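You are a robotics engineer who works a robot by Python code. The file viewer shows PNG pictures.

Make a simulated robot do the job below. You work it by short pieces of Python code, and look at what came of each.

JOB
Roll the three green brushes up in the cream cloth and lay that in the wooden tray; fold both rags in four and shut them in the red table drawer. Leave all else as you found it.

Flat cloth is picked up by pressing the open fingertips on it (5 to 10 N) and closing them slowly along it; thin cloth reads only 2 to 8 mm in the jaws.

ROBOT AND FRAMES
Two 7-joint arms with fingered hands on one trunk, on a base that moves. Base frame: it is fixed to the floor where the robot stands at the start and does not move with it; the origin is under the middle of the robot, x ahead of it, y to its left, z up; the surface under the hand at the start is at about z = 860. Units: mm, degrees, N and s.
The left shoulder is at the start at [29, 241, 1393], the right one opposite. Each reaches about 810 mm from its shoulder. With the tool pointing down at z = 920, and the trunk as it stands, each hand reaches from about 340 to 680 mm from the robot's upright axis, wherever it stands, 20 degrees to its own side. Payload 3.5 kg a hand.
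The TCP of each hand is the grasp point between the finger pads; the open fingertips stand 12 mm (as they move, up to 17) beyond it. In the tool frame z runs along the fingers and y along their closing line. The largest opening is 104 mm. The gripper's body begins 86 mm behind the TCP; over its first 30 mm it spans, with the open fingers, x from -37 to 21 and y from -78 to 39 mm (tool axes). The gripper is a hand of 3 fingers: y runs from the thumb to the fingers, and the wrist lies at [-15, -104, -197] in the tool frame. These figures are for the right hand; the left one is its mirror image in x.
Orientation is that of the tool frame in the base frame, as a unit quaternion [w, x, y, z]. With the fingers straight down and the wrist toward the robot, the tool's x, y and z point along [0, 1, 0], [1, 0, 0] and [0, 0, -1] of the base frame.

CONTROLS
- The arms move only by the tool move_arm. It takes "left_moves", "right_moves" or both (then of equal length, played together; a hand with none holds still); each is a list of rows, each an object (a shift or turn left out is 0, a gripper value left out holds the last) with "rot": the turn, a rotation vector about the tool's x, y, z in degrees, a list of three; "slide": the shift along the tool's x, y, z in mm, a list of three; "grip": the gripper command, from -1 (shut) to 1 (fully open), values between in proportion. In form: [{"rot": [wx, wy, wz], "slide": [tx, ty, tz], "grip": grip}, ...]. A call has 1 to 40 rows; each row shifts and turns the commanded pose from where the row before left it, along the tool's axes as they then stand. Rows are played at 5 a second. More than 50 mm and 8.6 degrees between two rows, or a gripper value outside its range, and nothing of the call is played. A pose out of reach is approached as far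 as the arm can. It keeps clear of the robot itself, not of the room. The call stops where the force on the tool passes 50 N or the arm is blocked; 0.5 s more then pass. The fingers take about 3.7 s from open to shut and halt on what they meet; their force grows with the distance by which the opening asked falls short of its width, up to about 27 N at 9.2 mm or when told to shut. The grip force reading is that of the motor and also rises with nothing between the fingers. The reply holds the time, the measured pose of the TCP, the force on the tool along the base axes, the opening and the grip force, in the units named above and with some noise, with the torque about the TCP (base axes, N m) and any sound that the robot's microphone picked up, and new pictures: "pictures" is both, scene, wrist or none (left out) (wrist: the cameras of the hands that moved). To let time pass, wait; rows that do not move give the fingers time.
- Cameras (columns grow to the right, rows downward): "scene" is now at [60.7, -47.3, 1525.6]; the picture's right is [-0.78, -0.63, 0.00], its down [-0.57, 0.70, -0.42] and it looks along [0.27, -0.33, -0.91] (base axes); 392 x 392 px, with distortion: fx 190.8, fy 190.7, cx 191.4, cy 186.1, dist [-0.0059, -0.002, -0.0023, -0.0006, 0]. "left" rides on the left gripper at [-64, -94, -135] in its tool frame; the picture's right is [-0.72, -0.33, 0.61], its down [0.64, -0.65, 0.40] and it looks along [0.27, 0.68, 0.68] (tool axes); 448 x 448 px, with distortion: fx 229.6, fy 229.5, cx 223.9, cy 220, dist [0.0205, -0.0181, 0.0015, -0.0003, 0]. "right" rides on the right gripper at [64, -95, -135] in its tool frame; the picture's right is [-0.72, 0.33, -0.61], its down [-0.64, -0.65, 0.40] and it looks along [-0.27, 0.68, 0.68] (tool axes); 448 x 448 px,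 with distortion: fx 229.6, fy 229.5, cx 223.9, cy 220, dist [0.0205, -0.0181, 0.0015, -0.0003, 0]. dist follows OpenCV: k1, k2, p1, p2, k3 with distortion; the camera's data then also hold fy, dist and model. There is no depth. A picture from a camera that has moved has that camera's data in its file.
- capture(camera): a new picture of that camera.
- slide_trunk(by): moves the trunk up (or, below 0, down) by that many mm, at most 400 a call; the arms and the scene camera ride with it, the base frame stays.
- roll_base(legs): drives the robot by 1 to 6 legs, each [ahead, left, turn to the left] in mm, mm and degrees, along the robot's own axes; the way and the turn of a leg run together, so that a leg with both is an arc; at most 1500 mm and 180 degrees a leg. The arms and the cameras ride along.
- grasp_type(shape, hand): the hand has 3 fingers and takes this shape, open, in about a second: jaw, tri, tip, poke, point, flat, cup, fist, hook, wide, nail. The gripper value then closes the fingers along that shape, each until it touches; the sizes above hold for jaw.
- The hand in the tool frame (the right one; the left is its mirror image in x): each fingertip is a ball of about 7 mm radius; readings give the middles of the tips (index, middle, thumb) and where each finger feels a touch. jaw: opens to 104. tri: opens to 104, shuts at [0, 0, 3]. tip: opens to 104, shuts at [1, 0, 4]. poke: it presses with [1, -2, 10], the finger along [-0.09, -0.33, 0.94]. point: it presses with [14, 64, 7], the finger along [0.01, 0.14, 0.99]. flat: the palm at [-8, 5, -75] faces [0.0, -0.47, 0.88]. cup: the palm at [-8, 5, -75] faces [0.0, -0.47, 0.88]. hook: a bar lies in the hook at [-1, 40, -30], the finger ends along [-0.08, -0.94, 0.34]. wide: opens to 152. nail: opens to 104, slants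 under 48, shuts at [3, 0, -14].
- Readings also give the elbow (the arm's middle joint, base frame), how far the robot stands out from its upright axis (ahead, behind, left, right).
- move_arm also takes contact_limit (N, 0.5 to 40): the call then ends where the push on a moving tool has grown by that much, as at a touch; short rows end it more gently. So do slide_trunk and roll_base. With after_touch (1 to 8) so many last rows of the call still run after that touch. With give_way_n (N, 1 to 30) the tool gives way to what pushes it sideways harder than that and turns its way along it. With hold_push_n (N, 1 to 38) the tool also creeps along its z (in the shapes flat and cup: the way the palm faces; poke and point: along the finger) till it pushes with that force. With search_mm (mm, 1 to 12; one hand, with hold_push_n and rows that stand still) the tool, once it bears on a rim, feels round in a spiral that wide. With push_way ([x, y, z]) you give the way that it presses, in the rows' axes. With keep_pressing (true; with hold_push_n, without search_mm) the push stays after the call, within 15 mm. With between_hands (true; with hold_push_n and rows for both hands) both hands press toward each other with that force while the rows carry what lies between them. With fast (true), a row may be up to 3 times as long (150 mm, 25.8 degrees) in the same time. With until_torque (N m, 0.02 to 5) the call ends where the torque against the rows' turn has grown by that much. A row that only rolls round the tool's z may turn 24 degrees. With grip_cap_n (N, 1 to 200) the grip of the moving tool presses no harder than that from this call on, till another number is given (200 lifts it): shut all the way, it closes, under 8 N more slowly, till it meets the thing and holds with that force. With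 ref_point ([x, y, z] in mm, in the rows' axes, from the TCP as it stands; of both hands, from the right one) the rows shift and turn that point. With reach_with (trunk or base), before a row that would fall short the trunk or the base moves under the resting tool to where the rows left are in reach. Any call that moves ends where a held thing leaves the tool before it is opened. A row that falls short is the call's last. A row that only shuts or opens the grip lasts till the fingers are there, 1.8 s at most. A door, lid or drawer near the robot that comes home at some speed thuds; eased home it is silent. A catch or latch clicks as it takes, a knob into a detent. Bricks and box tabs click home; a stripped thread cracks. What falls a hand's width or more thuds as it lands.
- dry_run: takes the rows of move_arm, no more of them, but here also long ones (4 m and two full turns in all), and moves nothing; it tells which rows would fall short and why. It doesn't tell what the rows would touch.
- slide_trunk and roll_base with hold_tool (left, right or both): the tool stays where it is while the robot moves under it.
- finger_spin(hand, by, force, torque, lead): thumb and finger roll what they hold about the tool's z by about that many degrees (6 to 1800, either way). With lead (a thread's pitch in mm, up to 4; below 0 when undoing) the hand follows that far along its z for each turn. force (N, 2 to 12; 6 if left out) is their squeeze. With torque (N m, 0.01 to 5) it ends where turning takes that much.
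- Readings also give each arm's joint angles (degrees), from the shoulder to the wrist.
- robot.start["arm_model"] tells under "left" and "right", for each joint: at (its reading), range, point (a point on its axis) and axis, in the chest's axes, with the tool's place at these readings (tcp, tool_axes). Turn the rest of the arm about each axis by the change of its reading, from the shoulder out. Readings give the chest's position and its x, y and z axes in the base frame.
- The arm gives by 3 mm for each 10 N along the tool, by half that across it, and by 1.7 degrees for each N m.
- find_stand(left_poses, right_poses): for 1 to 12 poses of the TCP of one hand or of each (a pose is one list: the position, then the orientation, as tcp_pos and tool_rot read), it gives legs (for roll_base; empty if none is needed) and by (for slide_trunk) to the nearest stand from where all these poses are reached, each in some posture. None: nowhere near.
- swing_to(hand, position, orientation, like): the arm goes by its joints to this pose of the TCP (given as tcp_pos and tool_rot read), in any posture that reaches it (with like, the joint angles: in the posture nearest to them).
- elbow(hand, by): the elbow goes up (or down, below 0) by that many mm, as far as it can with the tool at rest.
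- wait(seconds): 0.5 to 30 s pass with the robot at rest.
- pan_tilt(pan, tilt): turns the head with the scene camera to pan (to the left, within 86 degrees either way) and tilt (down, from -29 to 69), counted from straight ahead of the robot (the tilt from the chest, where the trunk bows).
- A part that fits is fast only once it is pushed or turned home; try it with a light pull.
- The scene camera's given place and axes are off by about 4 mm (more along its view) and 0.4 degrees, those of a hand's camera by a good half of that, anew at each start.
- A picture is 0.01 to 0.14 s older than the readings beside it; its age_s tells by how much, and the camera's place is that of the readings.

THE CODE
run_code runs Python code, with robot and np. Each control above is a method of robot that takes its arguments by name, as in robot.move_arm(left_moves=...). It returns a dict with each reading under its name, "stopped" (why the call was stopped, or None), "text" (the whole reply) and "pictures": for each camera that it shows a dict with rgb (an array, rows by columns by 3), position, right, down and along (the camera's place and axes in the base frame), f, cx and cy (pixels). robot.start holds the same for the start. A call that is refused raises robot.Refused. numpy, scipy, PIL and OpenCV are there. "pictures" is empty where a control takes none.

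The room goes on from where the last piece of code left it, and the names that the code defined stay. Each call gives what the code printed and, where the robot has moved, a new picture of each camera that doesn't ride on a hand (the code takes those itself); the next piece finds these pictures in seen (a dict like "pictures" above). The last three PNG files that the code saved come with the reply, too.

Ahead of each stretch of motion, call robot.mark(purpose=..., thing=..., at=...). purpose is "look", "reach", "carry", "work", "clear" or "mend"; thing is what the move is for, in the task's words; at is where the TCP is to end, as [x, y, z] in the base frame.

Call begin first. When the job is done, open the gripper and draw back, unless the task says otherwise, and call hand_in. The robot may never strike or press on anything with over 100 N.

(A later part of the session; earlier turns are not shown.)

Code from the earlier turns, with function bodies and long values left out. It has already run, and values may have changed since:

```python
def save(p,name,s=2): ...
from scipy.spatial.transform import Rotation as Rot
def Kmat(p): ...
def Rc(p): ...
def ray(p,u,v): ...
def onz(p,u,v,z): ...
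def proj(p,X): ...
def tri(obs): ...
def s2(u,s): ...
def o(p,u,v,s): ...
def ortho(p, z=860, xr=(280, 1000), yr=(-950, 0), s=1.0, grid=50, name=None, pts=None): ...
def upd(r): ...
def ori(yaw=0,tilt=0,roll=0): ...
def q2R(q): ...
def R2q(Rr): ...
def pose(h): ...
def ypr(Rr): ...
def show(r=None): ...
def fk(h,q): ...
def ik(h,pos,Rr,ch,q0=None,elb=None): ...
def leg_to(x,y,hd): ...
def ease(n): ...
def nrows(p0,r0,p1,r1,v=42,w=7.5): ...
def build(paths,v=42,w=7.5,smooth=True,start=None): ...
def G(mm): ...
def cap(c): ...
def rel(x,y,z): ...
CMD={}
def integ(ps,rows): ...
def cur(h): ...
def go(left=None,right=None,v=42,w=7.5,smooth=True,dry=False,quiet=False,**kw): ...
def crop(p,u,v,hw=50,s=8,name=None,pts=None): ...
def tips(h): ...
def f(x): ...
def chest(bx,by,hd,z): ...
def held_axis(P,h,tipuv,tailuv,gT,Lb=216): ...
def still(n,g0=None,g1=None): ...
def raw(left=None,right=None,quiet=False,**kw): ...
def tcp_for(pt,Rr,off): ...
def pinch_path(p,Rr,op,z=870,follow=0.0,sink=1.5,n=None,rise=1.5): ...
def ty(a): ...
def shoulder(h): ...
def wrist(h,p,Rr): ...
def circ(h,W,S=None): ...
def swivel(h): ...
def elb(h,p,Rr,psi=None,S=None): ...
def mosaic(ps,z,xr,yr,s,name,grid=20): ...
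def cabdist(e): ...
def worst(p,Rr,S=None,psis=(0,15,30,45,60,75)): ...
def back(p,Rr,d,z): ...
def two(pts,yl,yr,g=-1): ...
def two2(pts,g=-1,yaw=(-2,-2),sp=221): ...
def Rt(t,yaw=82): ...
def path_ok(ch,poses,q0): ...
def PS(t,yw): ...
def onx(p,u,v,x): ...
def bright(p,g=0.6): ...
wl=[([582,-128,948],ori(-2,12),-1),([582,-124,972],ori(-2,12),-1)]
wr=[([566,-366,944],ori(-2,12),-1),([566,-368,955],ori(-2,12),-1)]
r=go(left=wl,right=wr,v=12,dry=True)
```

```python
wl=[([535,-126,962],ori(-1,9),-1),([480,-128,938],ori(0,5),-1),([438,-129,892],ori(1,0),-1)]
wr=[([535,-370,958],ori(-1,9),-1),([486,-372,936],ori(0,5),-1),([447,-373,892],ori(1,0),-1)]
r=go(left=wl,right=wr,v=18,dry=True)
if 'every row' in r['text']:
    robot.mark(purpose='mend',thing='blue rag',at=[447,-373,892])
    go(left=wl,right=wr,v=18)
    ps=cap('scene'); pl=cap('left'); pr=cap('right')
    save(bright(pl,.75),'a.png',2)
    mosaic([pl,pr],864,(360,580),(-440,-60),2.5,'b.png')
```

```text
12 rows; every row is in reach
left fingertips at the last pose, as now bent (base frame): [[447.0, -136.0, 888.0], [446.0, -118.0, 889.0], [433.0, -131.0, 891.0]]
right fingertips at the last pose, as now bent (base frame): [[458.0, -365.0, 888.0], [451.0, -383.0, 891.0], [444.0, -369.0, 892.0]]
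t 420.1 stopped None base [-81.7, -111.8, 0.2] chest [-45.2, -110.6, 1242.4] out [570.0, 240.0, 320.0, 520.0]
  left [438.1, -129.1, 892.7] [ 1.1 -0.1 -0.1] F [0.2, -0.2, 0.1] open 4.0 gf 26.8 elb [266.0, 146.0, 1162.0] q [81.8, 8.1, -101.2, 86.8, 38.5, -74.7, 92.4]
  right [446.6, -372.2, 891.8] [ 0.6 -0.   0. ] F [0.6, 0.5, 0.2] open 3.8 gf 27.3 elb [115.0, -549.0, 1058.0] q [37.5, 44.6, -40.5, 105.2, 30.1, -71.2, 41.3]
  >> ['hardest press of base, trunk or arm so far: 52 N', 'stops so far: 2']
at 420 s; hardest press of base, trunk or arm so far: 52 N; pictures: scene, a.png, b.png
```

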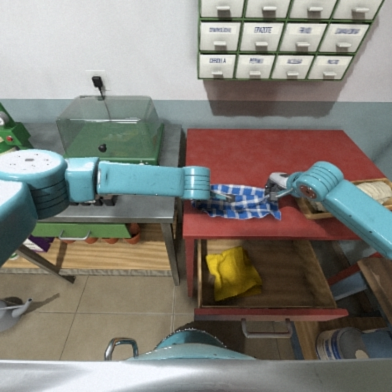

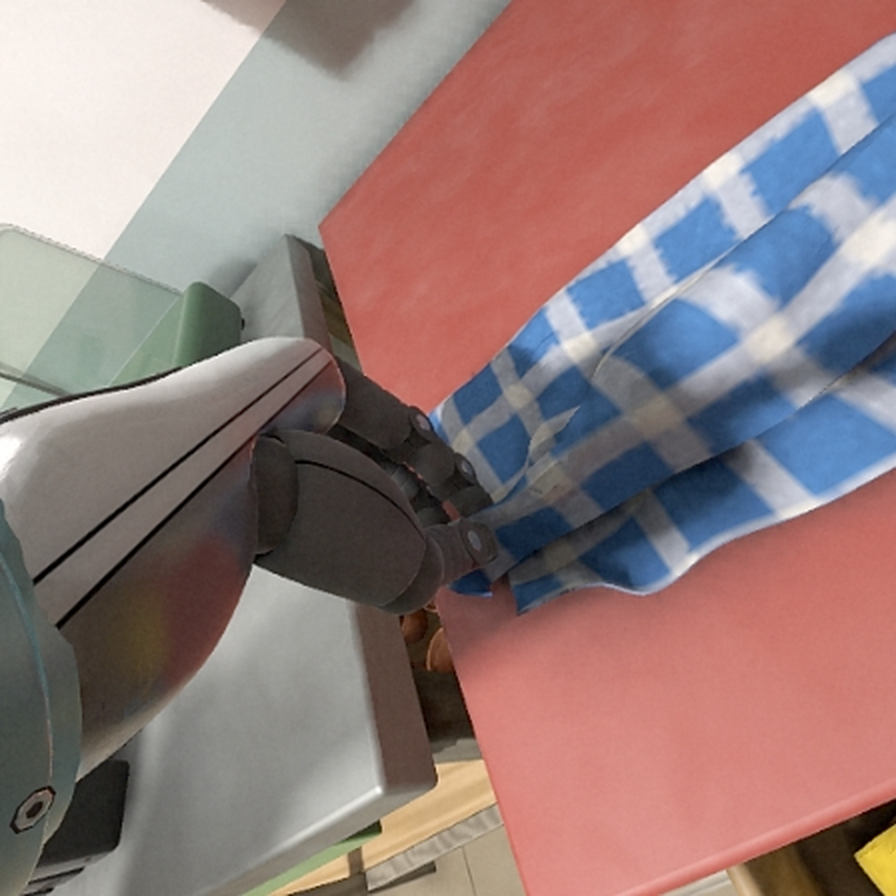

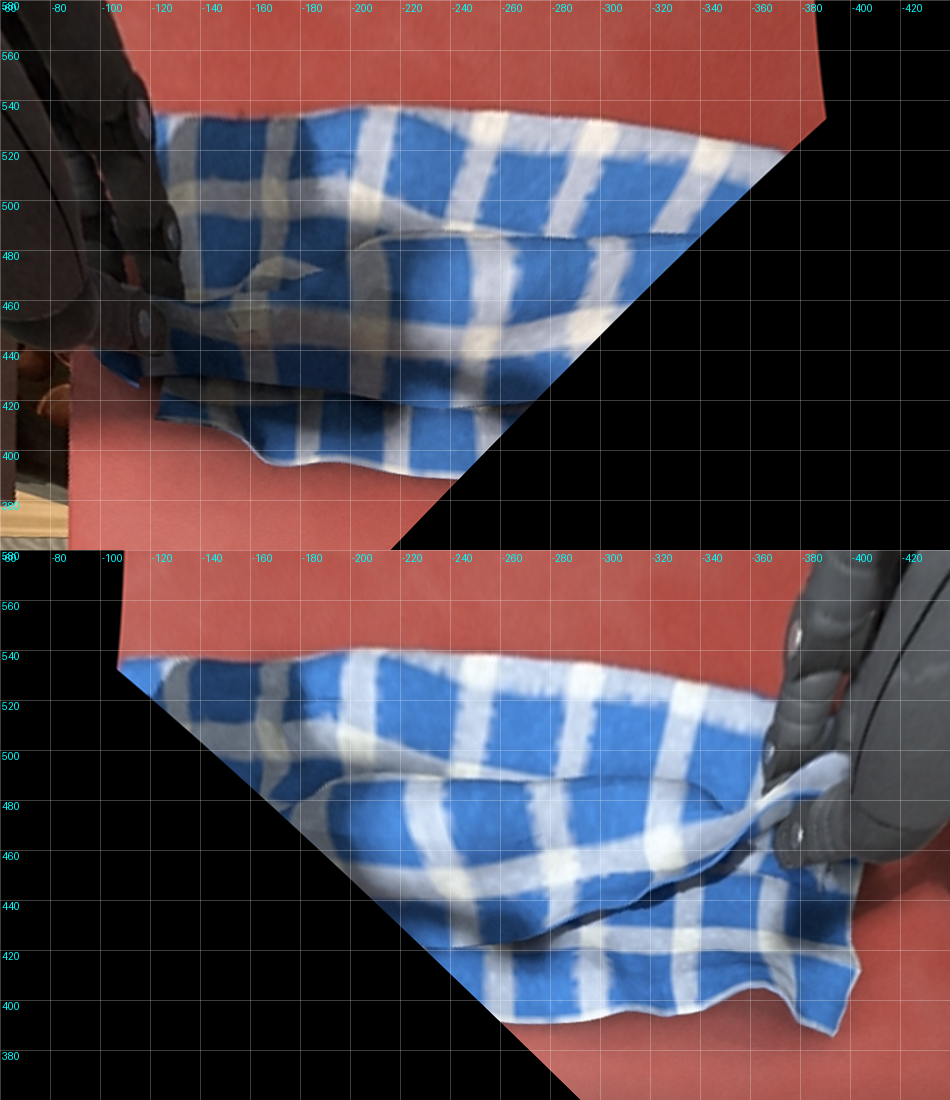

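```python
wl=[([438,-129,895],ori(1,0),G(4),1),([434,-129,897],ori(1,-2),G(16),3),([420,-129,902],ori(1,-2),G(42),4),([405,-128,910],ori(0,0),G(48),2),([410,-140,965],ori(-12,0),G(54),3)]
wr=[([447,-373,893],ori(1,2),G(4),1),([442,-373,894],ori(1,4),G(16),3),([422,-373,895],ori(1,6),G(42),4),([398,-373,900],ori(1,6),G(48),2),([400,-410,965],ori(6,4),G(54),3)]
r=go(left=wl,right=wr,smooth=False,dry=True)
print([worst(np.array(w[0],float),w[1]) for w in wr])
if 'every row' in r['text']:
    robot.mark(purpose='clear',thing='blue rag',at=[400,-410,965])
    go(left=wl,right=wr,smooth=False)
    ps=cap('scene'); pl=cap('left'); pr=cap('right')
    ortho(ps,z=864,xr=(320,600),yr=(-460,-60),s=2.5,grid=20,name='a.png')
    mosaic([pl,pr],864,(350,570),(-440,-60),2.5,'b.png')
```

```text
13 rows; every row is in reach
left fingertips at the last pose, as now bent (base frame): [[417.0, -149.0, 960.0], [420.0, -131.0, 961.0], [405.0, -141.0, 963.0]]
right fingertips at the last pose, as now bent (base frame): [[411.0, -402.0, 962.0], [405.0, -421.0, 964.0], [397.0, -408.0, 965.0]]
[194, 190, 181, 174, 152]
t 423.2 stopped None base [-81.7, -111.8, 0.2] chest [-45.0, -110.6, 1242.1] out [560.0, 240.0, 330.0, 580.0]
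  left [410.0, -140.0, 964.6] [-11.8   0.2  -0.1] F [-0.2, -0.1, -0.5] open 51.9 gf 0.2 elb [271.0, 171.0, 1202.0] q [89.1, 12.9, -97.3, 100.1, 44.8, -75.6, 83.4]
  right [400.1, -410.5, 965.6] [6.1 3.8 0. ] F [-0.3, 0.5, -0.8] open 52.2 gf 0.1 elb [68.0, -610.0, 1112.0] q [32.2, 62.0, -31.6, 122.1, 42.0, -68.9, 40.2]
  >> ['hardest press of base, trunk or arm so far: 52 N', 'stops so far: 2']
at 423 s; hardest press of base, trunk or arm so far: 52 N; pictures: scene, a.png, b.png
```

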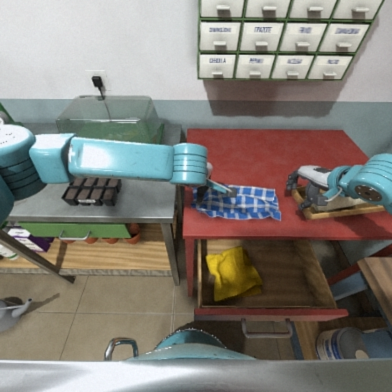

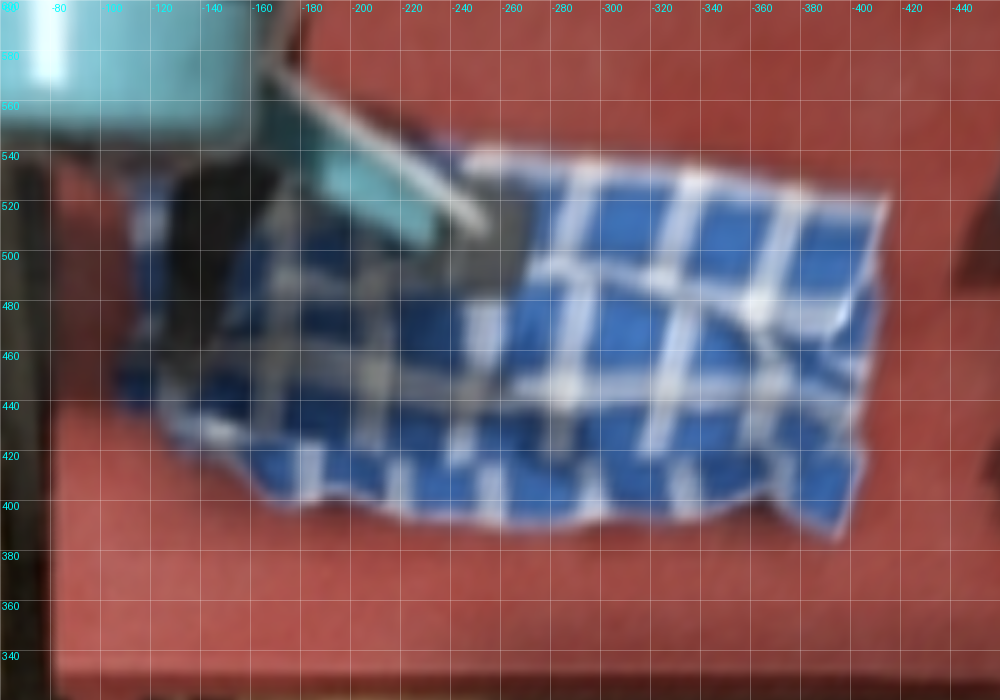

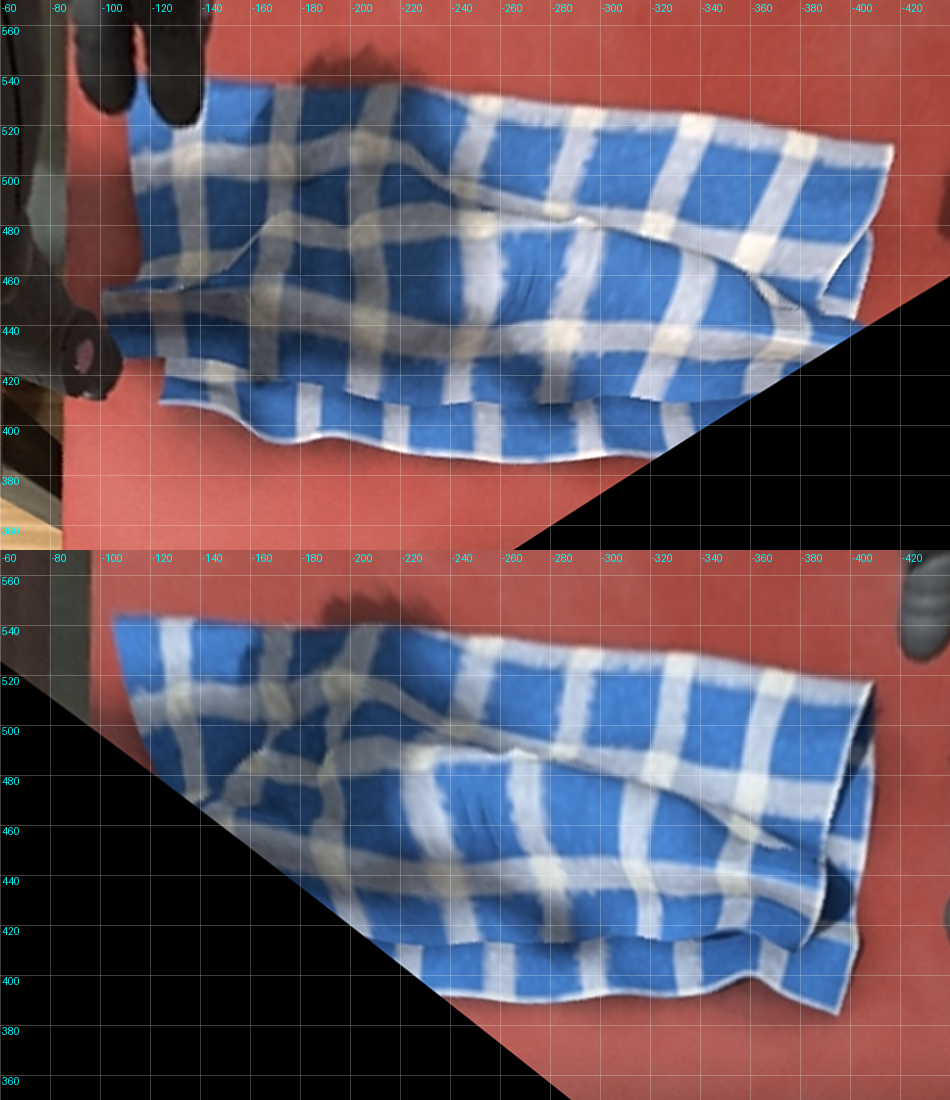

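```python
RL=ori(-3,0.5); RR=ori(-5,0.5)
def spread(x,y,Rr):
    P=np.array([x,y,870.6]); d=Rr.apply([0,1,0]); d[2]=0
    w=[(P+[0,0,40],Rr,G(54),3),(P+[0,0,8],Rr,G(54),2),(P,Rr,G(54),3)]
    for i in range(6): w.append((P-d*12*(i+1)/6-[0,0,0.8*(i+1)/6],Rr,G(54+24*(i+1)/6),1))
    w+=[(P-d*12-[0,0,0.8],Rr,G(78),2),(P-d*12+[0,0,15],Rr,G(78),2),(P-d*12+[0,0,75],Rr,G(64),3)]
    return w
wl=spread(472,-166,RL); wr=spread(463,-346,RR)
wr[-1]=(np.array([440,-400,965.]),ori(4,4),G(64),3)
r=go(left=wl,right=wr,smooth=False,dry=True)
if 'every row' in r['text']:
    robot.mark(purpose='work',thing='blue rag',at=[451,-346,870])
    go(left=wl[:-2],right=wr[:-2],smooth=False)
    go(left=wl[-2:],right=wr[-2:],smooth=False)
    ps=cap('scene'); pl=cap('left'); pr=cap('right')
    ortho(ps,z=864,xr=(320,600),yr=(-460,-60),s=2.5,grid=20,name='a.png')
    mosaic([pl,pr],864,(350,570),(-440,-60),2.5,'b.png')
```

```text
21 rows; every row is in reach
left fingertips at the last pose, as now bent (base frame): [[493.0, -173.0, 941.0], [495.0, -157.0, 941.0], [426.0, -164.0, 942.0]]
right fingertips at the last pose, as now bent (base frame): [[474.0, -392.0, 963.0], [475.0, -409.0, 963.0], [407.0, -402.0, 959.0]]
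t 426.9 stopped None base [-81.8, -111.8, 0.2] chest [-46.7, -110.3, 1241.5] out [610.0, 240.0, 300.0, 490.0]
  left [458.7, -166.2, 873.3] [-3.4  0.3  0. ] F [-2.7, 0.2, 9.0] open 65.7 gf 7.6 elb [262.0, 106.0, 1149.0] q [79.4, 0.6, -101.2, 73.0, 38.5, -67.1, 85.2]
  right [450.6, -343.9, 873.7] [-4.8  0.2  0.3] F [-1.9, 0.3, 7.3] open 75.4 gf 4.9 elb [127.0, -524.0, 1041.0] q [38.2, 38.7, -43.8, 102.8, 22.4, -74.3, 49.1]
  >> ['left_mean force: [-0.99, 0.11, 6.52]', 'right_mean force: [0.25, 0.27, 5.84]', 'hardest press of base, trunk or arm so far: 52 N', 'stops so far: 2']
t 428.2 stopped stopped in row 4 (right hand): the held thing left the tool; the commanded pose is now the measured one base [-81.7, -111.8, 0.2] chest [-44.9, -110.6, 1241.9] out [610.0, 240.0, 300.0, 530.0]
  left [460.1, -165.4, 920.9] [-3.3  0.4  0.1] F [-0.4, 0.0, -0.3] open 61.8 gf 0.0 elb [270.0, 115.0, 1177.0] q [84.5, 2.3, -99.0, 78.5, 42.6, -71.6, 84.5]
  right [444.2, -377.8, 933.0] [0.4 2.9 0.2] F [0.2, 0.0, -0.6] open 62.9 gf 0.1 elb [113.0, -563.0, 1072.0] q [38.8, 48.2, -38.5, 111.4, 31.8, -73.9, 43.1]
  >> ['hardest press of base, trunk or arm so far: 52 N', 'stops so far: 2', 'stopped in row 4 (right hand): the held thing left the tool; the commanded pose is now the measured one']
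at 428 s; hardest press of base, trunk or arm so far: 52 N; pictures: scene, a.png, b.png
```

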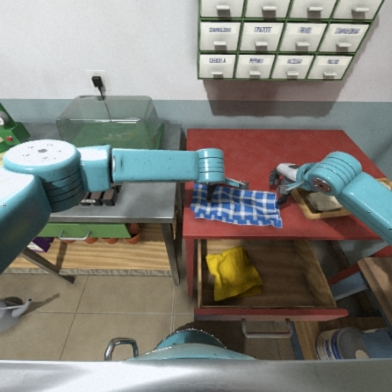

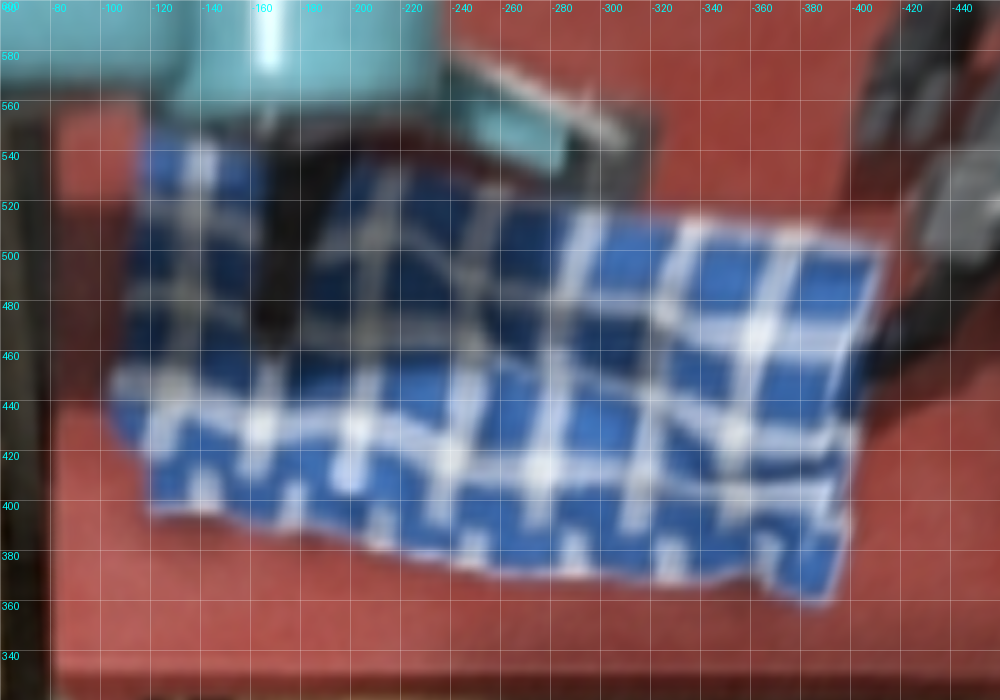

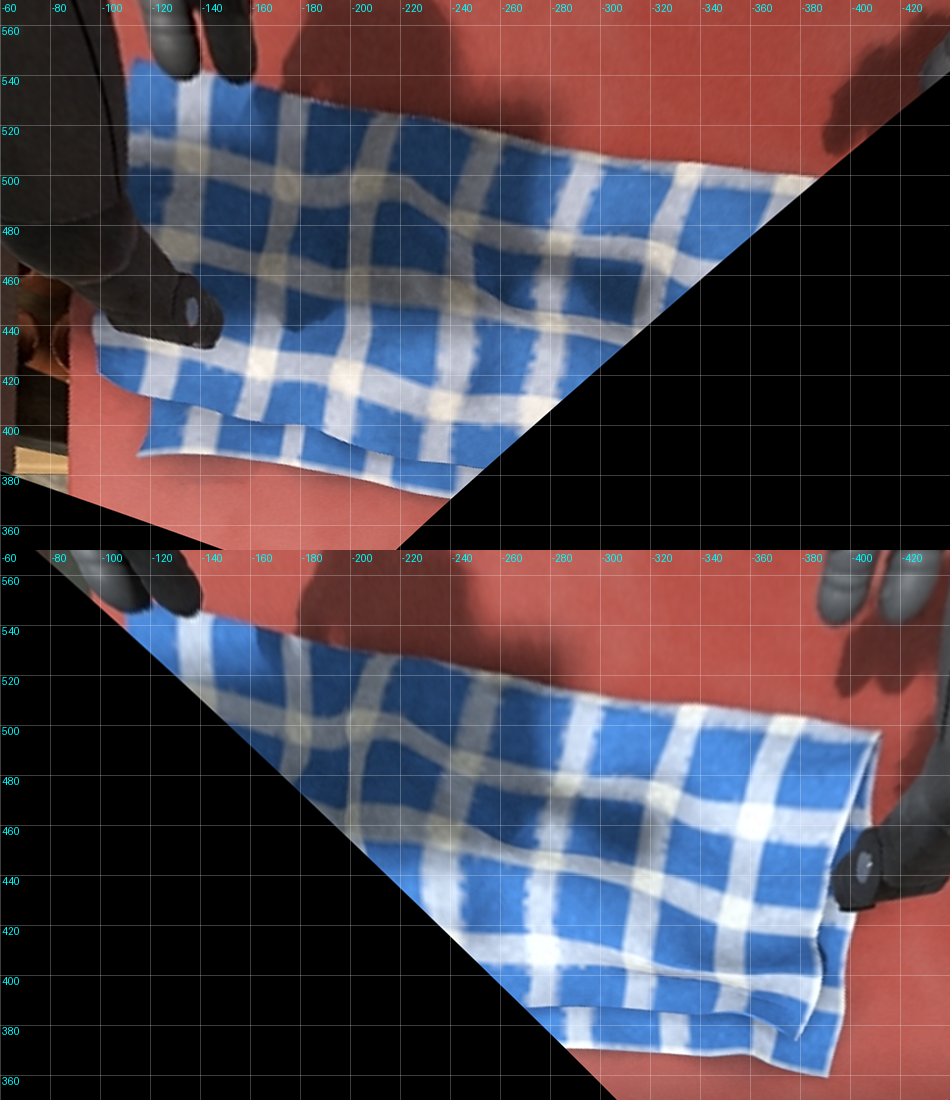

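```python
def Lt(t,yaw=-92): return Rot.from_euler('z',-7,degrees=True)*Rot.from_euler('x',-t,degrees=True)*ori(yaw+7,0)
print(ypr(Lt(48)))
Lp=[([430,-382,869],Lt(0,-90)),([445,-260,968],Lt(20,-90)),([460,-160,906],Lt(48,-90)),([470,-65,915],Lt(38,-90))]
Rp=[([510,-185,869],ori(-7,0)),([480,-185,1010],ori(-7,3)),([243,-300,900],ori(40,10)),([243,-400,752],ori(60,0))]
for bx,by,hd in[(-82,-112,-15),(-82,-112,-20),(-82,-112,-25),(-75,-130,-18)]:
    ch=chest(bx,by,hd,1243)
    a=[ik('left',np.array(p,float),R_,ch,q0=[70,0,-80,60,70,-60,-20]) for p,R_ in Lp]; b=[ik('right',np.array(p,float),R_,ch,q0=[45,20,-40,80,20,-70,30]) for p,R_ in Rp]
    print((bx,by,hd),'L',[x[0] for x in a],a[0][1],'R',[x[0] for x in b],b[0][1])
```

```text
[-89.6  47.8  -5.5]
(-82, -112, -15) L [5.4, 0.0, 0.0, 0.0] [ 76. -20. -88.  14. 107. -47. -55.] R [0.0, 0.0, 0.0, 0.0] [ 57. -15. -51.  48.   5. -65.  44.]
(-82, -112, -20) L [0.0, 0.0, 0.0, 0.0] [ 70.  -6. -70.  35.  80. -51. -40.] R [0.2, 0.0, 0.0, 0.0] [ 72. -20. -85.  33.  36. -53.  54.]
(-82, -112, -25) L [0.0, 0.0, 0.0, 0.0] [ 68.   5. -71.  50.  77. -51. -30.] R [20.0, 0.0, 0.0, 0.0] [ 72. -20. -90.  39.  38. -50.  57.]
(-75, -130, -18) L [0.0, 0.0, 0.0, 0.0] [ 69.  -4. -71.  42.  79. -52. -37.] R [0.0, 0.0, 0.0, 0.0] [ 61. -20. -60.  40.  11. -61.  48.]
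at 428 s; hardest press of base, trunk or arm so far: 52 N; pictures: none, as the robot has not moved
```

```python
robot.mark(purpose='reach',thing='blue rag, right end',at=[430,-382,890])
r=upd(robot.roll_base(legs=[leg_to(-79,-118,-20)])); CMD.clear(); show(r); print([l for l in r['text'].split('\n') if 'sound' in l or 'bump' in l or 'hardest' in l])
RL=Lt(0,-92)
wl=[([420,-365,920],ori(-60,0),G(58)),([431,-382,895],RL,G(58))]
pR,RRo=pose('right')
wr=[([pR[0]-15,pR[1]+5,965],RRo,G(56)),([pR[0]-25,pR[1]+10,985],ori(ypr(RRo)[0]+8,4),G(56))]
print([worst(np.array(w[0],float),w[1]) for w in wr])
r=go(left=wl,right=wr,dry=True)
```

```text
t 430.0 stopped None base [-77.4, -116.6, -20.6] chest [-44.9, -130.1, 1241.9] out [610.0, 240.0, 300.0, 530.0]
  left [407.5, -361.3, 921.1] [-24.2   0.4   0.2] F [0.0, 0.2, -0.2] open 61.9 gf 0.0 elb [330.0, -31.0, 1177.0] q [84.6, 2.3, -99.0, 78.5, 42.6, -71.6, 84.5]
  right [317.1, -554.0, 932.9] [-20.5   2.9   0.2] F [0.3, 0.0, -0.8] open 64.2 gf 0.0 elb [-58.0, -609.0, 1072.0] q [38.8, 48.1, -38.5, 111.4, 31.8, -74.0, 43.2]
['hardest press of base, trunk or arm so far: 52 N']
[127, 122]
11 rows; every row is in reach
left fingertips at the last pose, as now bent (base frame): [[424.0, -421.0, 891.0], [441.0, -421.0, 891.0], [432.0, -342.0, 892.0]]
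right fingertips at the last pose, as now bent (base frame): [[332.0, -547.0, 984.0], [328.0, -563.0, 984.0], [254.0, -535.0, 979.0]]
at 430 s; hardest press of base, trunk or arm so far: 52 N; pictures: scene
```

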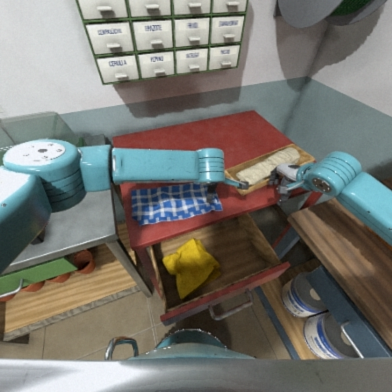

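```python
go(left=wl)
pl=cap('left'); pr=cap('right')
print(tips('left').round())
ortho(pl,z=864,xr=(340,560),yr=(-470,-240),s=4,grid=20,name='a.png',pts=tips('left'))
```

```text
t 432.6 stopped None base [-77.4, -116.6, -20.6] chest [-44.7, -129.8, 1241.2] out [610.0, 240.0, 300.0, 530.0]
  left [430.6, -381.7, 895.2] [-92.1   0.1   0. ] F [-0.5, 0.1, -0.1] open 57.6 gf 0.1 elb [320.0, -36.0, 1151.0] q [78.7, 0.8, -88.7, 46.8, 96.8, -46.4, -34.0]
  right [317.1, -553.8, 933.1] [-20.5   2.9   0.2] F [0.0, 0.1, -0.4] open 64.2 gf 0.1 elb [-58.0, -609.0, 1072.0] q [38.9, 48.1, -38.4, 111.5, 31.9, -74.1, 43.2]
  >> ['hardest press of base, trunk or arm so far: 52 N', 'stops so far: 2']
[[ 424. -418.  892.]
 [ 439. -418.  892.]
 [ 432. -345.  892.]]
at 433 s; hardest press of base, trunk or arm so far: 52 N; pictures: scene, a.png
```

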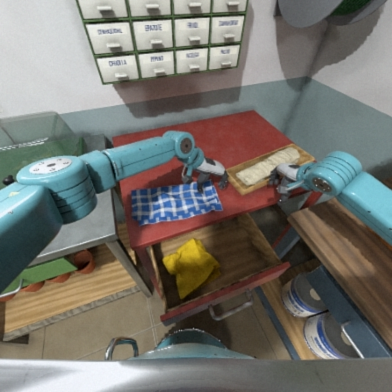

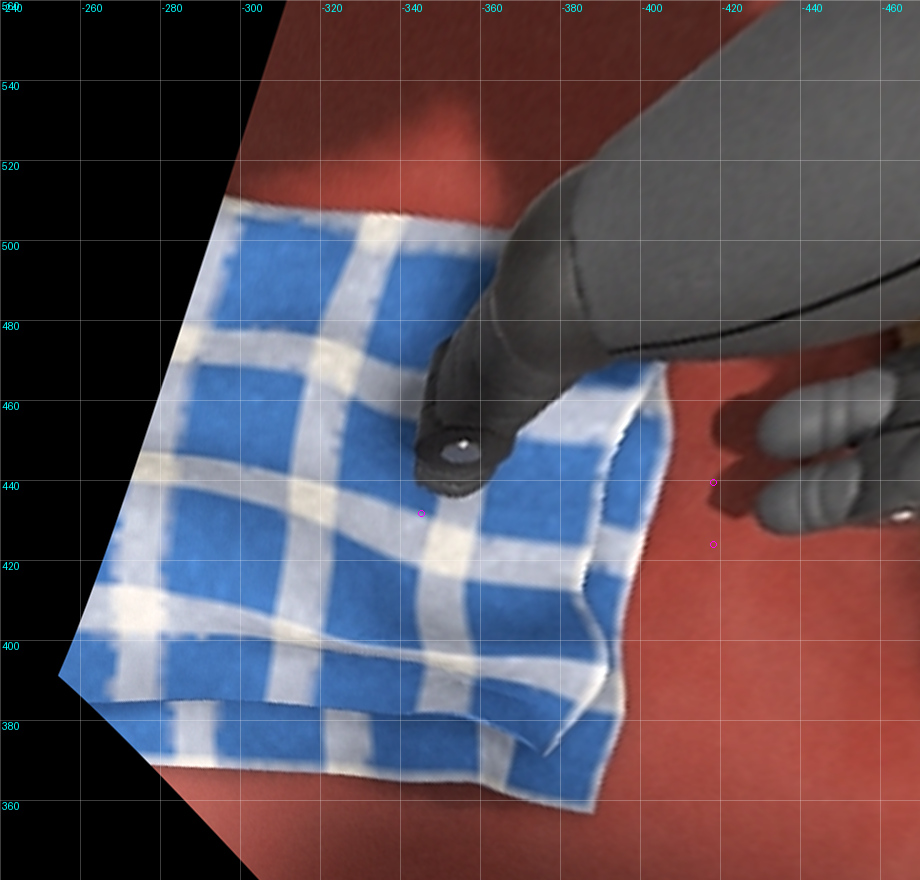

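```python
wl=pinch_path((432,-382),RL,58,z=869.2,follow=-17,sink=1.0,n=11,rise=2)
wl[0]=(wl[0][0],wl[0][1],wl[0][2],3)
r=go(left=wl,smooth=False,dry=True)
if 'every row' in r['text']:
    robot.mark(purpose='reach',thing='blue rag, right end',at=[432,-365,870])
    go(left=wl,smooth=False)
    robot.mark(purpose='work',thing='blue rag',at=[436,-332,928])
    go(left=[([436,-332,928],Lt(7,-92),-1)],v=18)
    ps=cap('scene'); pl=cap('left')
    save(pl,'b.png',2)
    crop(ps,180,200,hw=60,s=8,name='a.png')
```

```text
19 rows; every row is in reach
left fingertips at the last pose, as now bent (base frame): [[426.0, -402.0, 866.0], [443.0, -402.0, 866.0], [434.0, -329.0, 867.0]]
t 436.8 stopped None base [-77.4, -116.6, -20.6] chest [-45.2, -129.8, 1241.7] out [610.0, 240.0, 300.0, 530.0]
  left [433.2, -366.9, 871.5] [-91.9   0.2   0.1] F [0.3, -0.7, 3.3] open 6.8 gf 26.7 elb [321.0, -26.0, 1141.0] q [76.7, 2.8, -90.4, 47.5, 98.1, -43.8, -36.3]
  right [316.7, -553.8, 933.1] [-20.5   2.9   0.2] F [-0.1, 0.1, -0.3] open 64.2 gf 0.0 elb [-58.0, -609.0, 1072.0] q [38.9, 48.1, -38.5, 111.4, 31.9, -74.1, 43.2]
  >> ['hardest press of base, trunk or arm so far: 52 N', 'stops so far: 2']
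t 438.2 stopped None base [-77.4, -116.6, -20.6] chest [-44.9, -129.8, 1241.6] out [600.0, 240.0, 370.0, 530.0]
  left [436.2, -332.5, 928.2] [-91.8   6.9  -0.6] F [-0.4, 0.6, -0.5] open 2.5 gf 26.6 elb [347.0, 47.0, 1156.0] q [79.1, 17.5, -87.2, 68.5, 97.0, -42.1, -30.0]
  right [316.9, -553.9, 933.1] [-20.5   2.9   0.2] F [0.2, 0.1, 0.0] open 64.2 gf 0.0 elb [-58.0, -609.0, 1072.0] q [38.9, 48.1, -38.5, 111.4, 31.9, -74.0, 43.2]
  >> ['hardest press of base, trunk or arm so far: 52 N', 'stops so far: 2']
at 439 s; hardest press of base, trunk or arm so far: 52 N; pictures: scene, b.png, a.png
```

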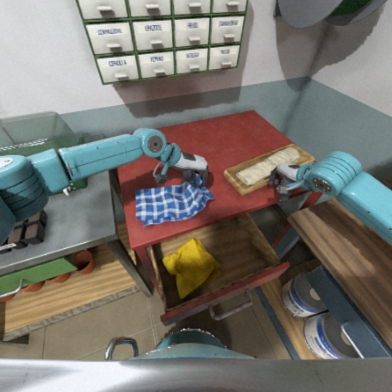

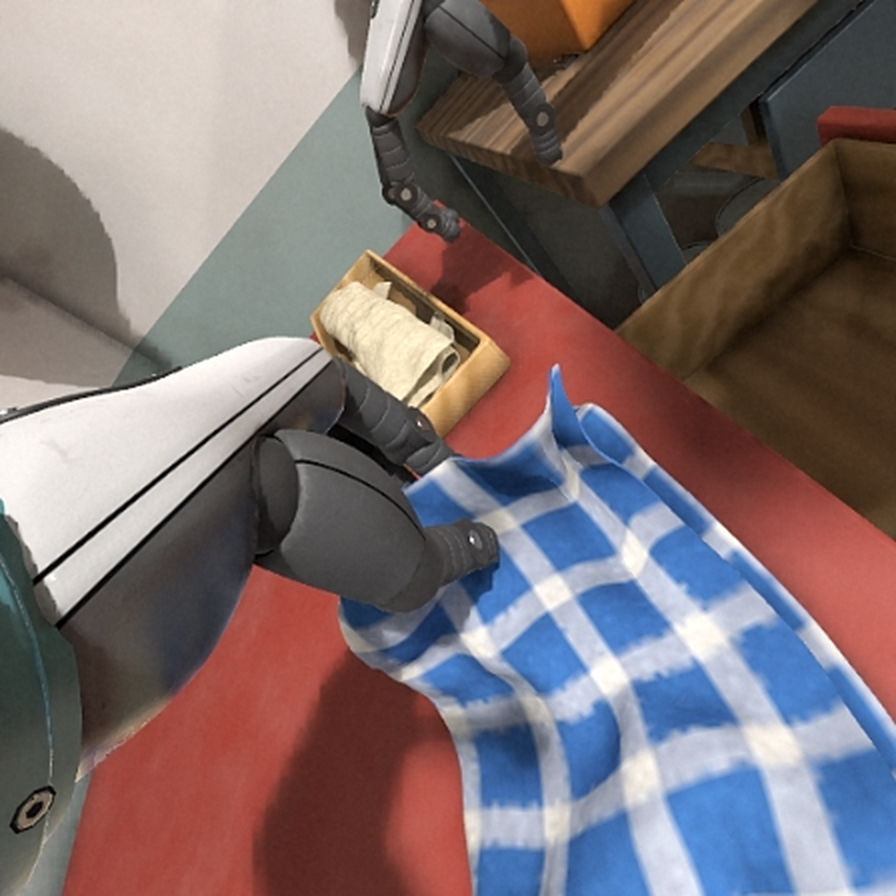

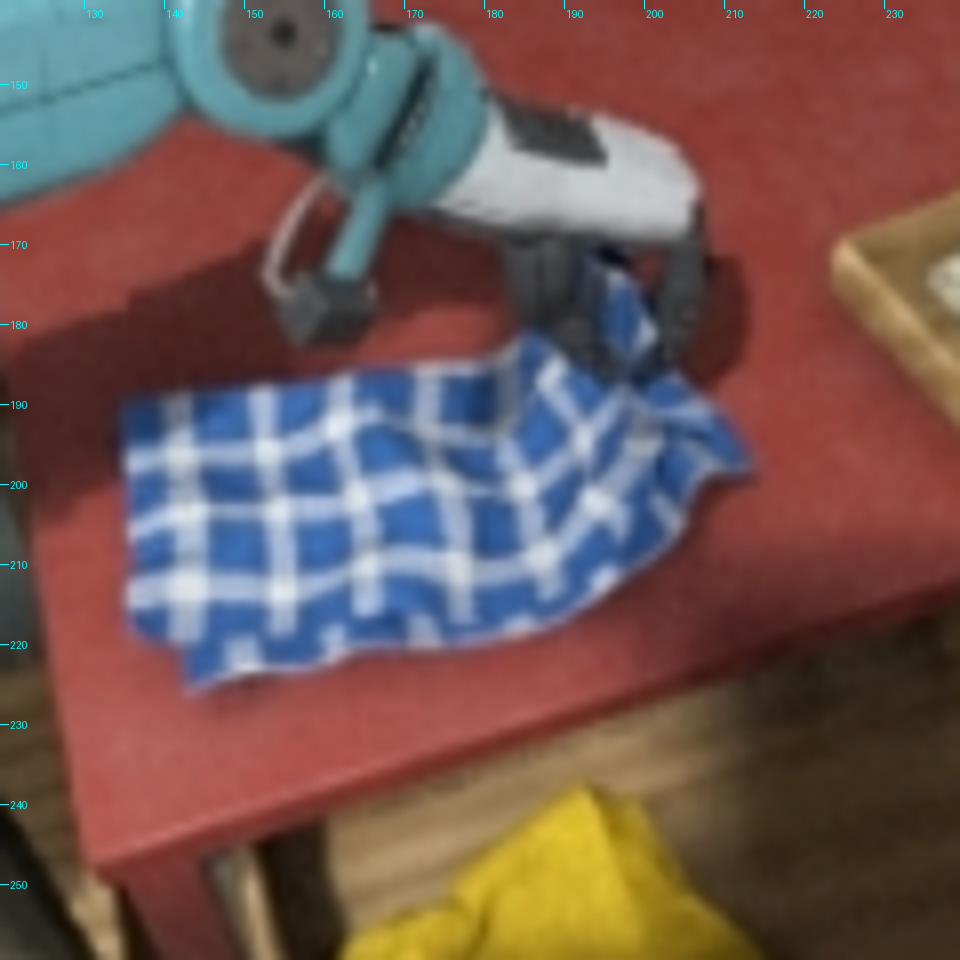

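```python
print([onz(ps,u,v,864).round() for u,v in[(135,190),(135.5,205),(136,218),(143,225)]])
wl=[([440,-305,955],Lt(13,-92),-1),([446,-258,967],Lt(22,-92),-1),([452,-212,948],Lt(31,-92),-1),([457,-182,928],Lt(40,-92),-1),([460,-167,904],Lt(50,-92),-1)]
print((np.array(wl[-1][0])+wl[-1][1].apply([-64,-94,-135])).round(), wrist('left',wl[-1][0],wl[-1][1]).round())
r=go(left=wl,v=17,w=6,dry=True)
if 'every row' in r['text']:
    robot.mark(purpose='work',thing='blue rag',at=[460,-167,904])
    go(left=wl,v=17,w=6)
    ps=cap('scene'); pl=cap('left')
    save(pl,'b.png',2)
    ortho(ps,z=866,xr=(340,600),yr=(-320,-60),s=3.5,grid=20,name='a.png')
```

```text
[array([ 550., -133.,  864.]), array([ 481., -123.,  864.]), array([ 428., -116.,  864.]), array([ 394., -132.,  864.])]
[408.   1. 923.] [492.  49. 950.]
15 rows; every row is in reach
left fingertips at the last pose, as now bent (base frame): [[453.0, -176.0, 908.0], [473.0, -176.0, 906.0], [458.0, -166.0, 899.0]]
t 444.3 stopped None base [-77.4, -116.6, -20.6] chest [-44.9, -129.8, 1241.8] out [590.0, 240.0, 470.0, 530.0]
  left [460.2, -166.9, 903.8] [-89.3  49.7  -5.9] F [0.3, 3.6, -1.0] open 1.3 gf 27.1 elb [261.0, 181.0, 1034.0] q [38.3, 35.2, -41.6, 63.5, 142.1, -60.0, -100.1]
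  right [317.0, -553.9, 933.1] [-20.5   2.9   0.2] F [0.3, 0.0, 0.0] open 64.2 gf 0.0 elb [-58.0, -609.0, 1072.0] q [38.9, 48.1, -38.5, 111.4, 31.8, -74.0, 43.2]
  >> ['hardest press of base, trunk or arm so far: 52 N', 'stops so far: 2']
at 444 s; hardest press of base, trunk or arm so far: 52 N; pictures: scene, b.png, a.png
```

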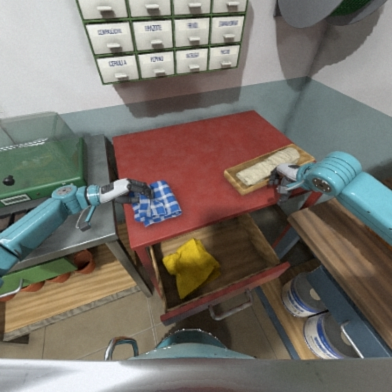

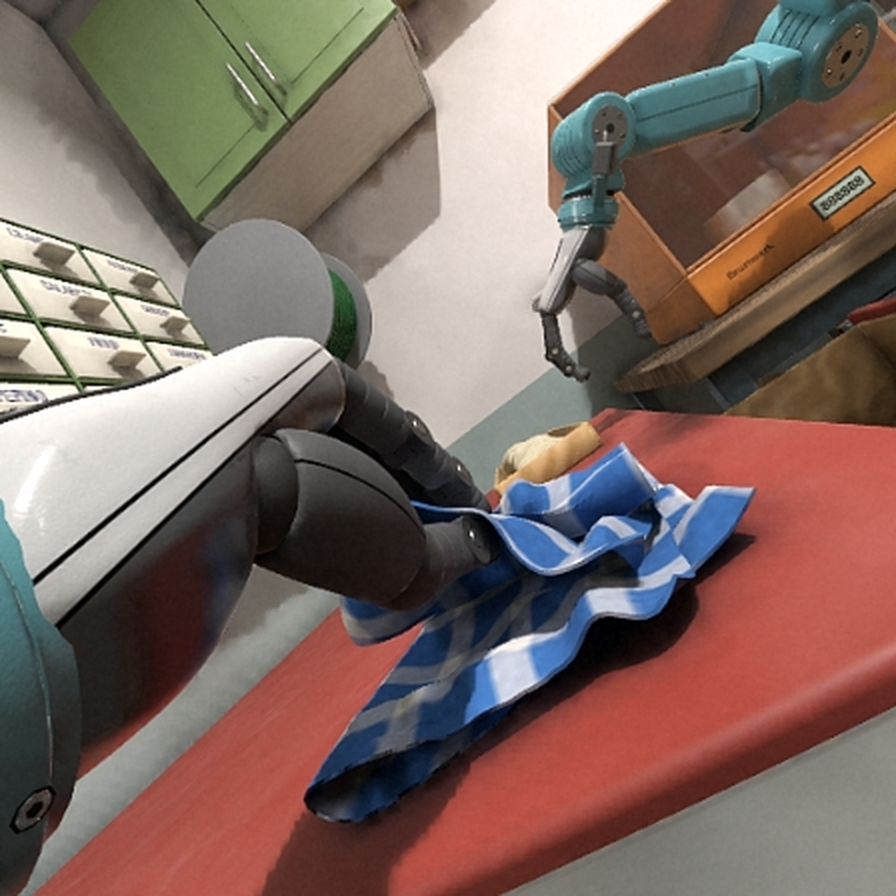

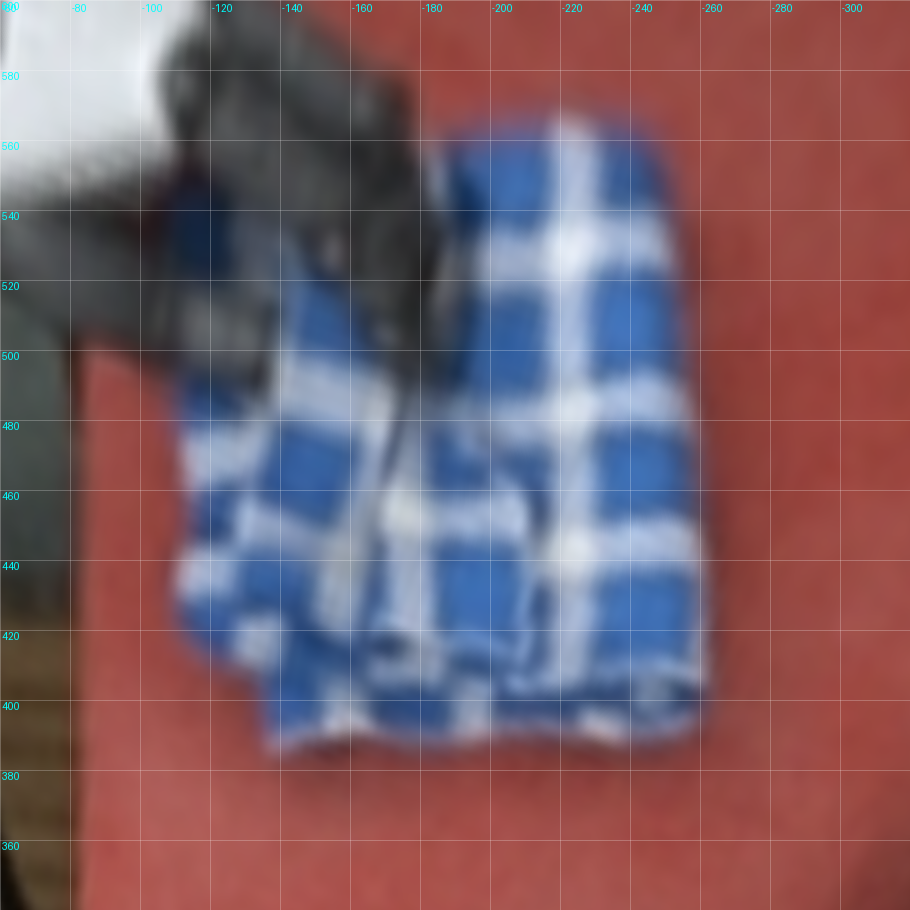

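```python
wl=[([460,-164,905],Lt(49,-92),G(16),3),([461,-150,904],Lt(46,-91),G(28),3),([463,-105,900],Lt(40,-89),G(28),3),([465,-72,910],Lt(33,-87),G(30),2),([455,-60,968],Lt(16,-80),G(46),3)]
print([wrist('left',w[0],w[1]).round() for w in wl])
r=go(left=wl,smooth=False,dry=True)
if 'every row' in r['text']:
    robot.mark(purpose='clear',thing='blue rag',at=[455,-60,968])
    go(left=wl,smooth=False)
    ps=cap('scene'); pl=cap('left')
    save(pl,'b.png',2)
    ortho(ps,z=868,xr=(340,600),yr=(-320,-60),s=3.5,grid=20,name='a.png')
    ortho(pl,z=868,xr=(340,600),yr=(-320,-60),s=3.5,grid=20,name='c.png')
```

```text
[array([492.,  51., 955.]), array([491.,  63., 965.]), array([489., 101., 983.]), array([ 486.,  122., 1018.]), array([ 458.,   95., 1129.])]
14 rows; every row is in reach
left fingertips at the last pose, as now bent (base frame): [[452.0, -72.0, 966.0], [466.0, -65.0, 965.0], [452.0, -57.0, 964.0]]
t 447.7 stopped None base [-77.4, -116.6, -20.6] chest [-44.8, -129.9, 1242.0] out [590.0, 240.0, 580.0, 530.0]
  left [455.6, -60.6, 967.4] [-79.4  15.1  -4.9] F [-0.4, 1.1, -0.6] open 42.8 gf 0.0 elb [264.0, 294.0, 1154.0] q [54.3, 65.7, -58.0, 100.4, 110.4, -45.5, -43.8]
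  right [317.1, -554.0, 932.9] [-20.5   2.9   0.2] F [0.1, 0.0, 0.0] open 64.2 gf 0.1 elb [-58.0, -609.0, 1072.0] q [38.8, 48.1, -38.5, 111.4, 31.8, -74.0, 43.2]
  >> ['hardest press of base, trunk or arm so far: 52 N', 'stops so far: 2']
at 448 s; hardest press of base, trunk or arm so far: 52 N; pictures: scene, b.png, a.png, c.png
```

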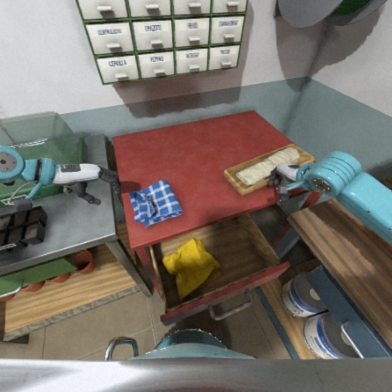

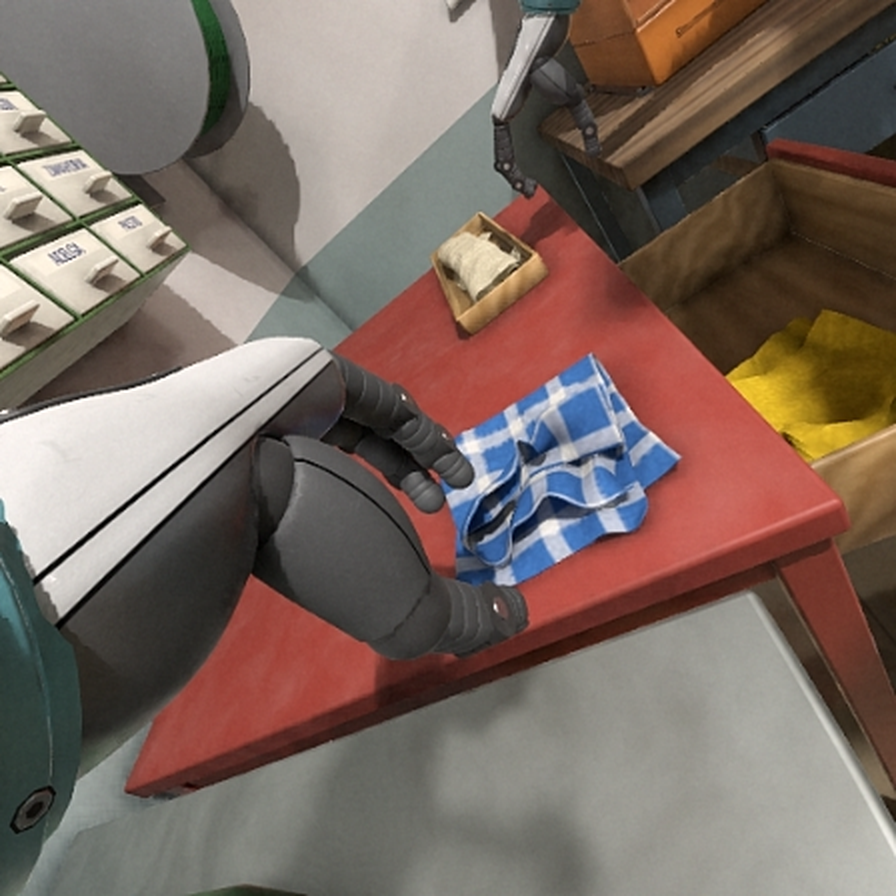

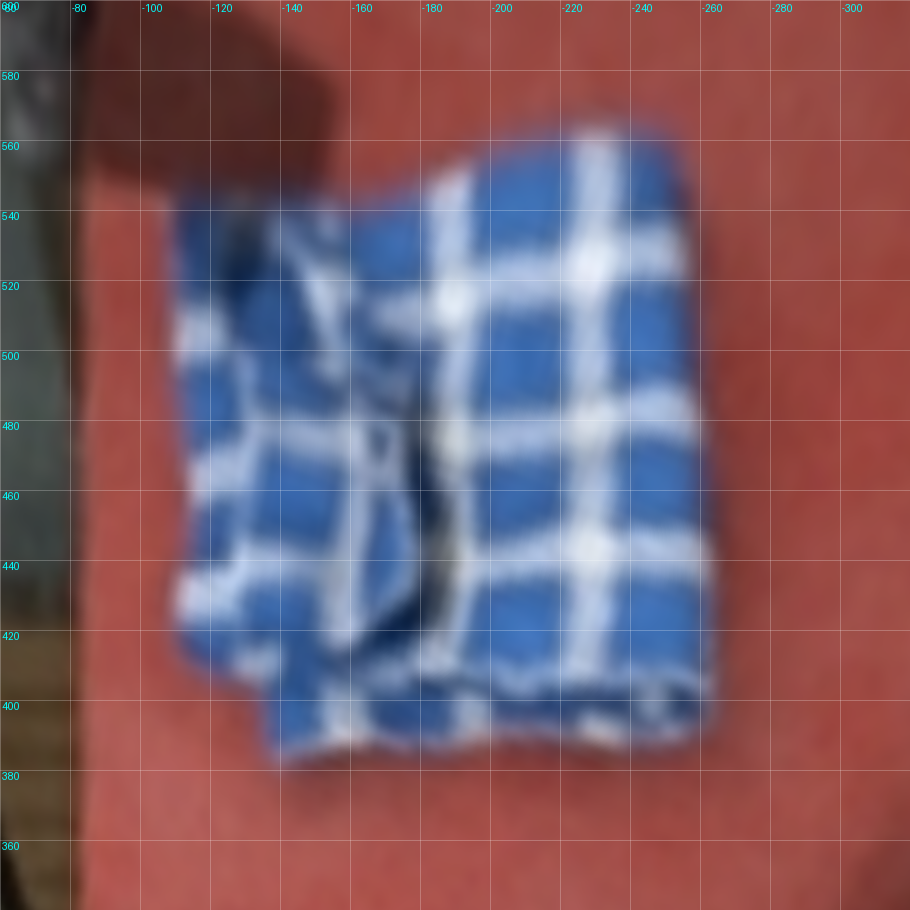

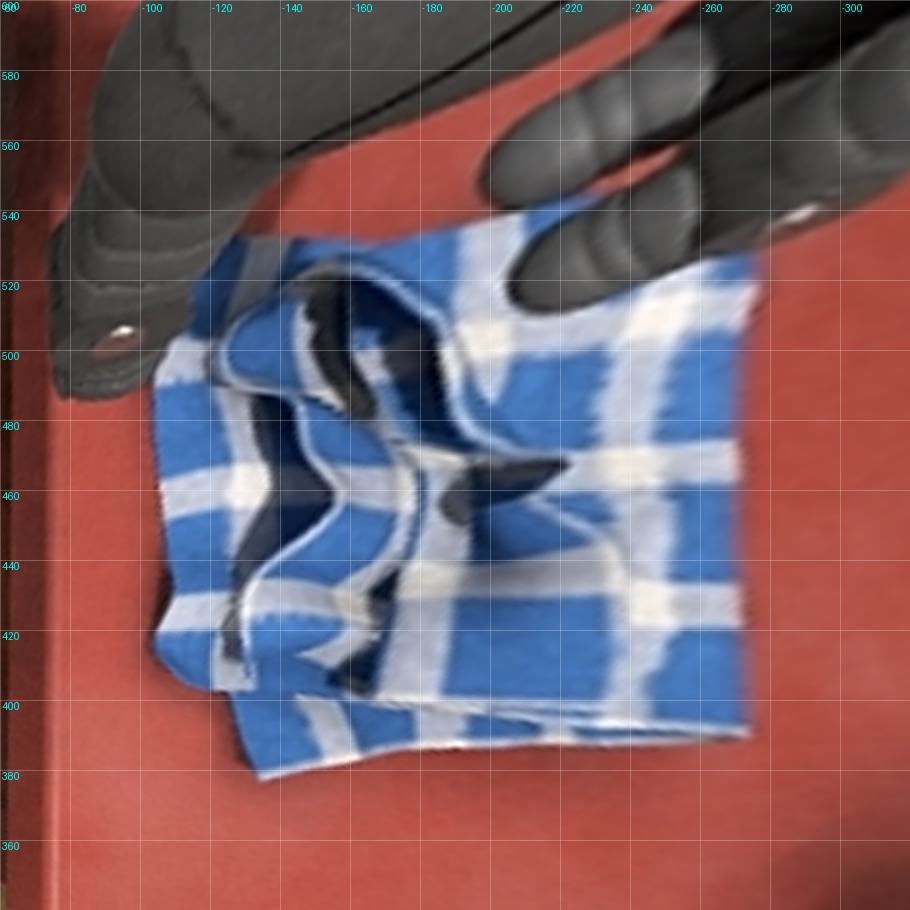

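```python
ps=cap('scene'); pl=cap('left'); pr=cap('right')
save(ps,'/tmp/s.png',3); save(bright(pl),'/tmp/l.png',2)
mosaic([bright(ps),bright(pl)],868,(330,620),(-330,-40),2.2,'/tmp/m.png')
show()
```

```text
t 447.7 stopped None base [-77.4, -116.6, -20.6] chest [-44.8, -129.9, 1242.0] out [590.0, 240.0, 580.0, 530.0]
  left [455.6, -60.6, 967.4] [-79.4  15.1  -4.9] F [-0.4, 1.1, -0.6] open 42.8 gf 0.0 elb [264.0, 294.0, 1154.0] q [54.3, 65.7, -58.0, 100.4, 110.4, -45.5, -43.8]
  right [317.1, -554.0, 932.9] [-20.5   2.9   0.2] F [0.1, 0.0, 0.0] open 64.2 gf 0.1 elb [-58.0, -609.0, 1072.0] q [38.8, 48.1, -38.5, 111.4, 31.8, -74.0, 43.2]
at 448 s; hardest press of base, trunk or arm so far: 52 N; pictures: s.png, l.png, m.png
```

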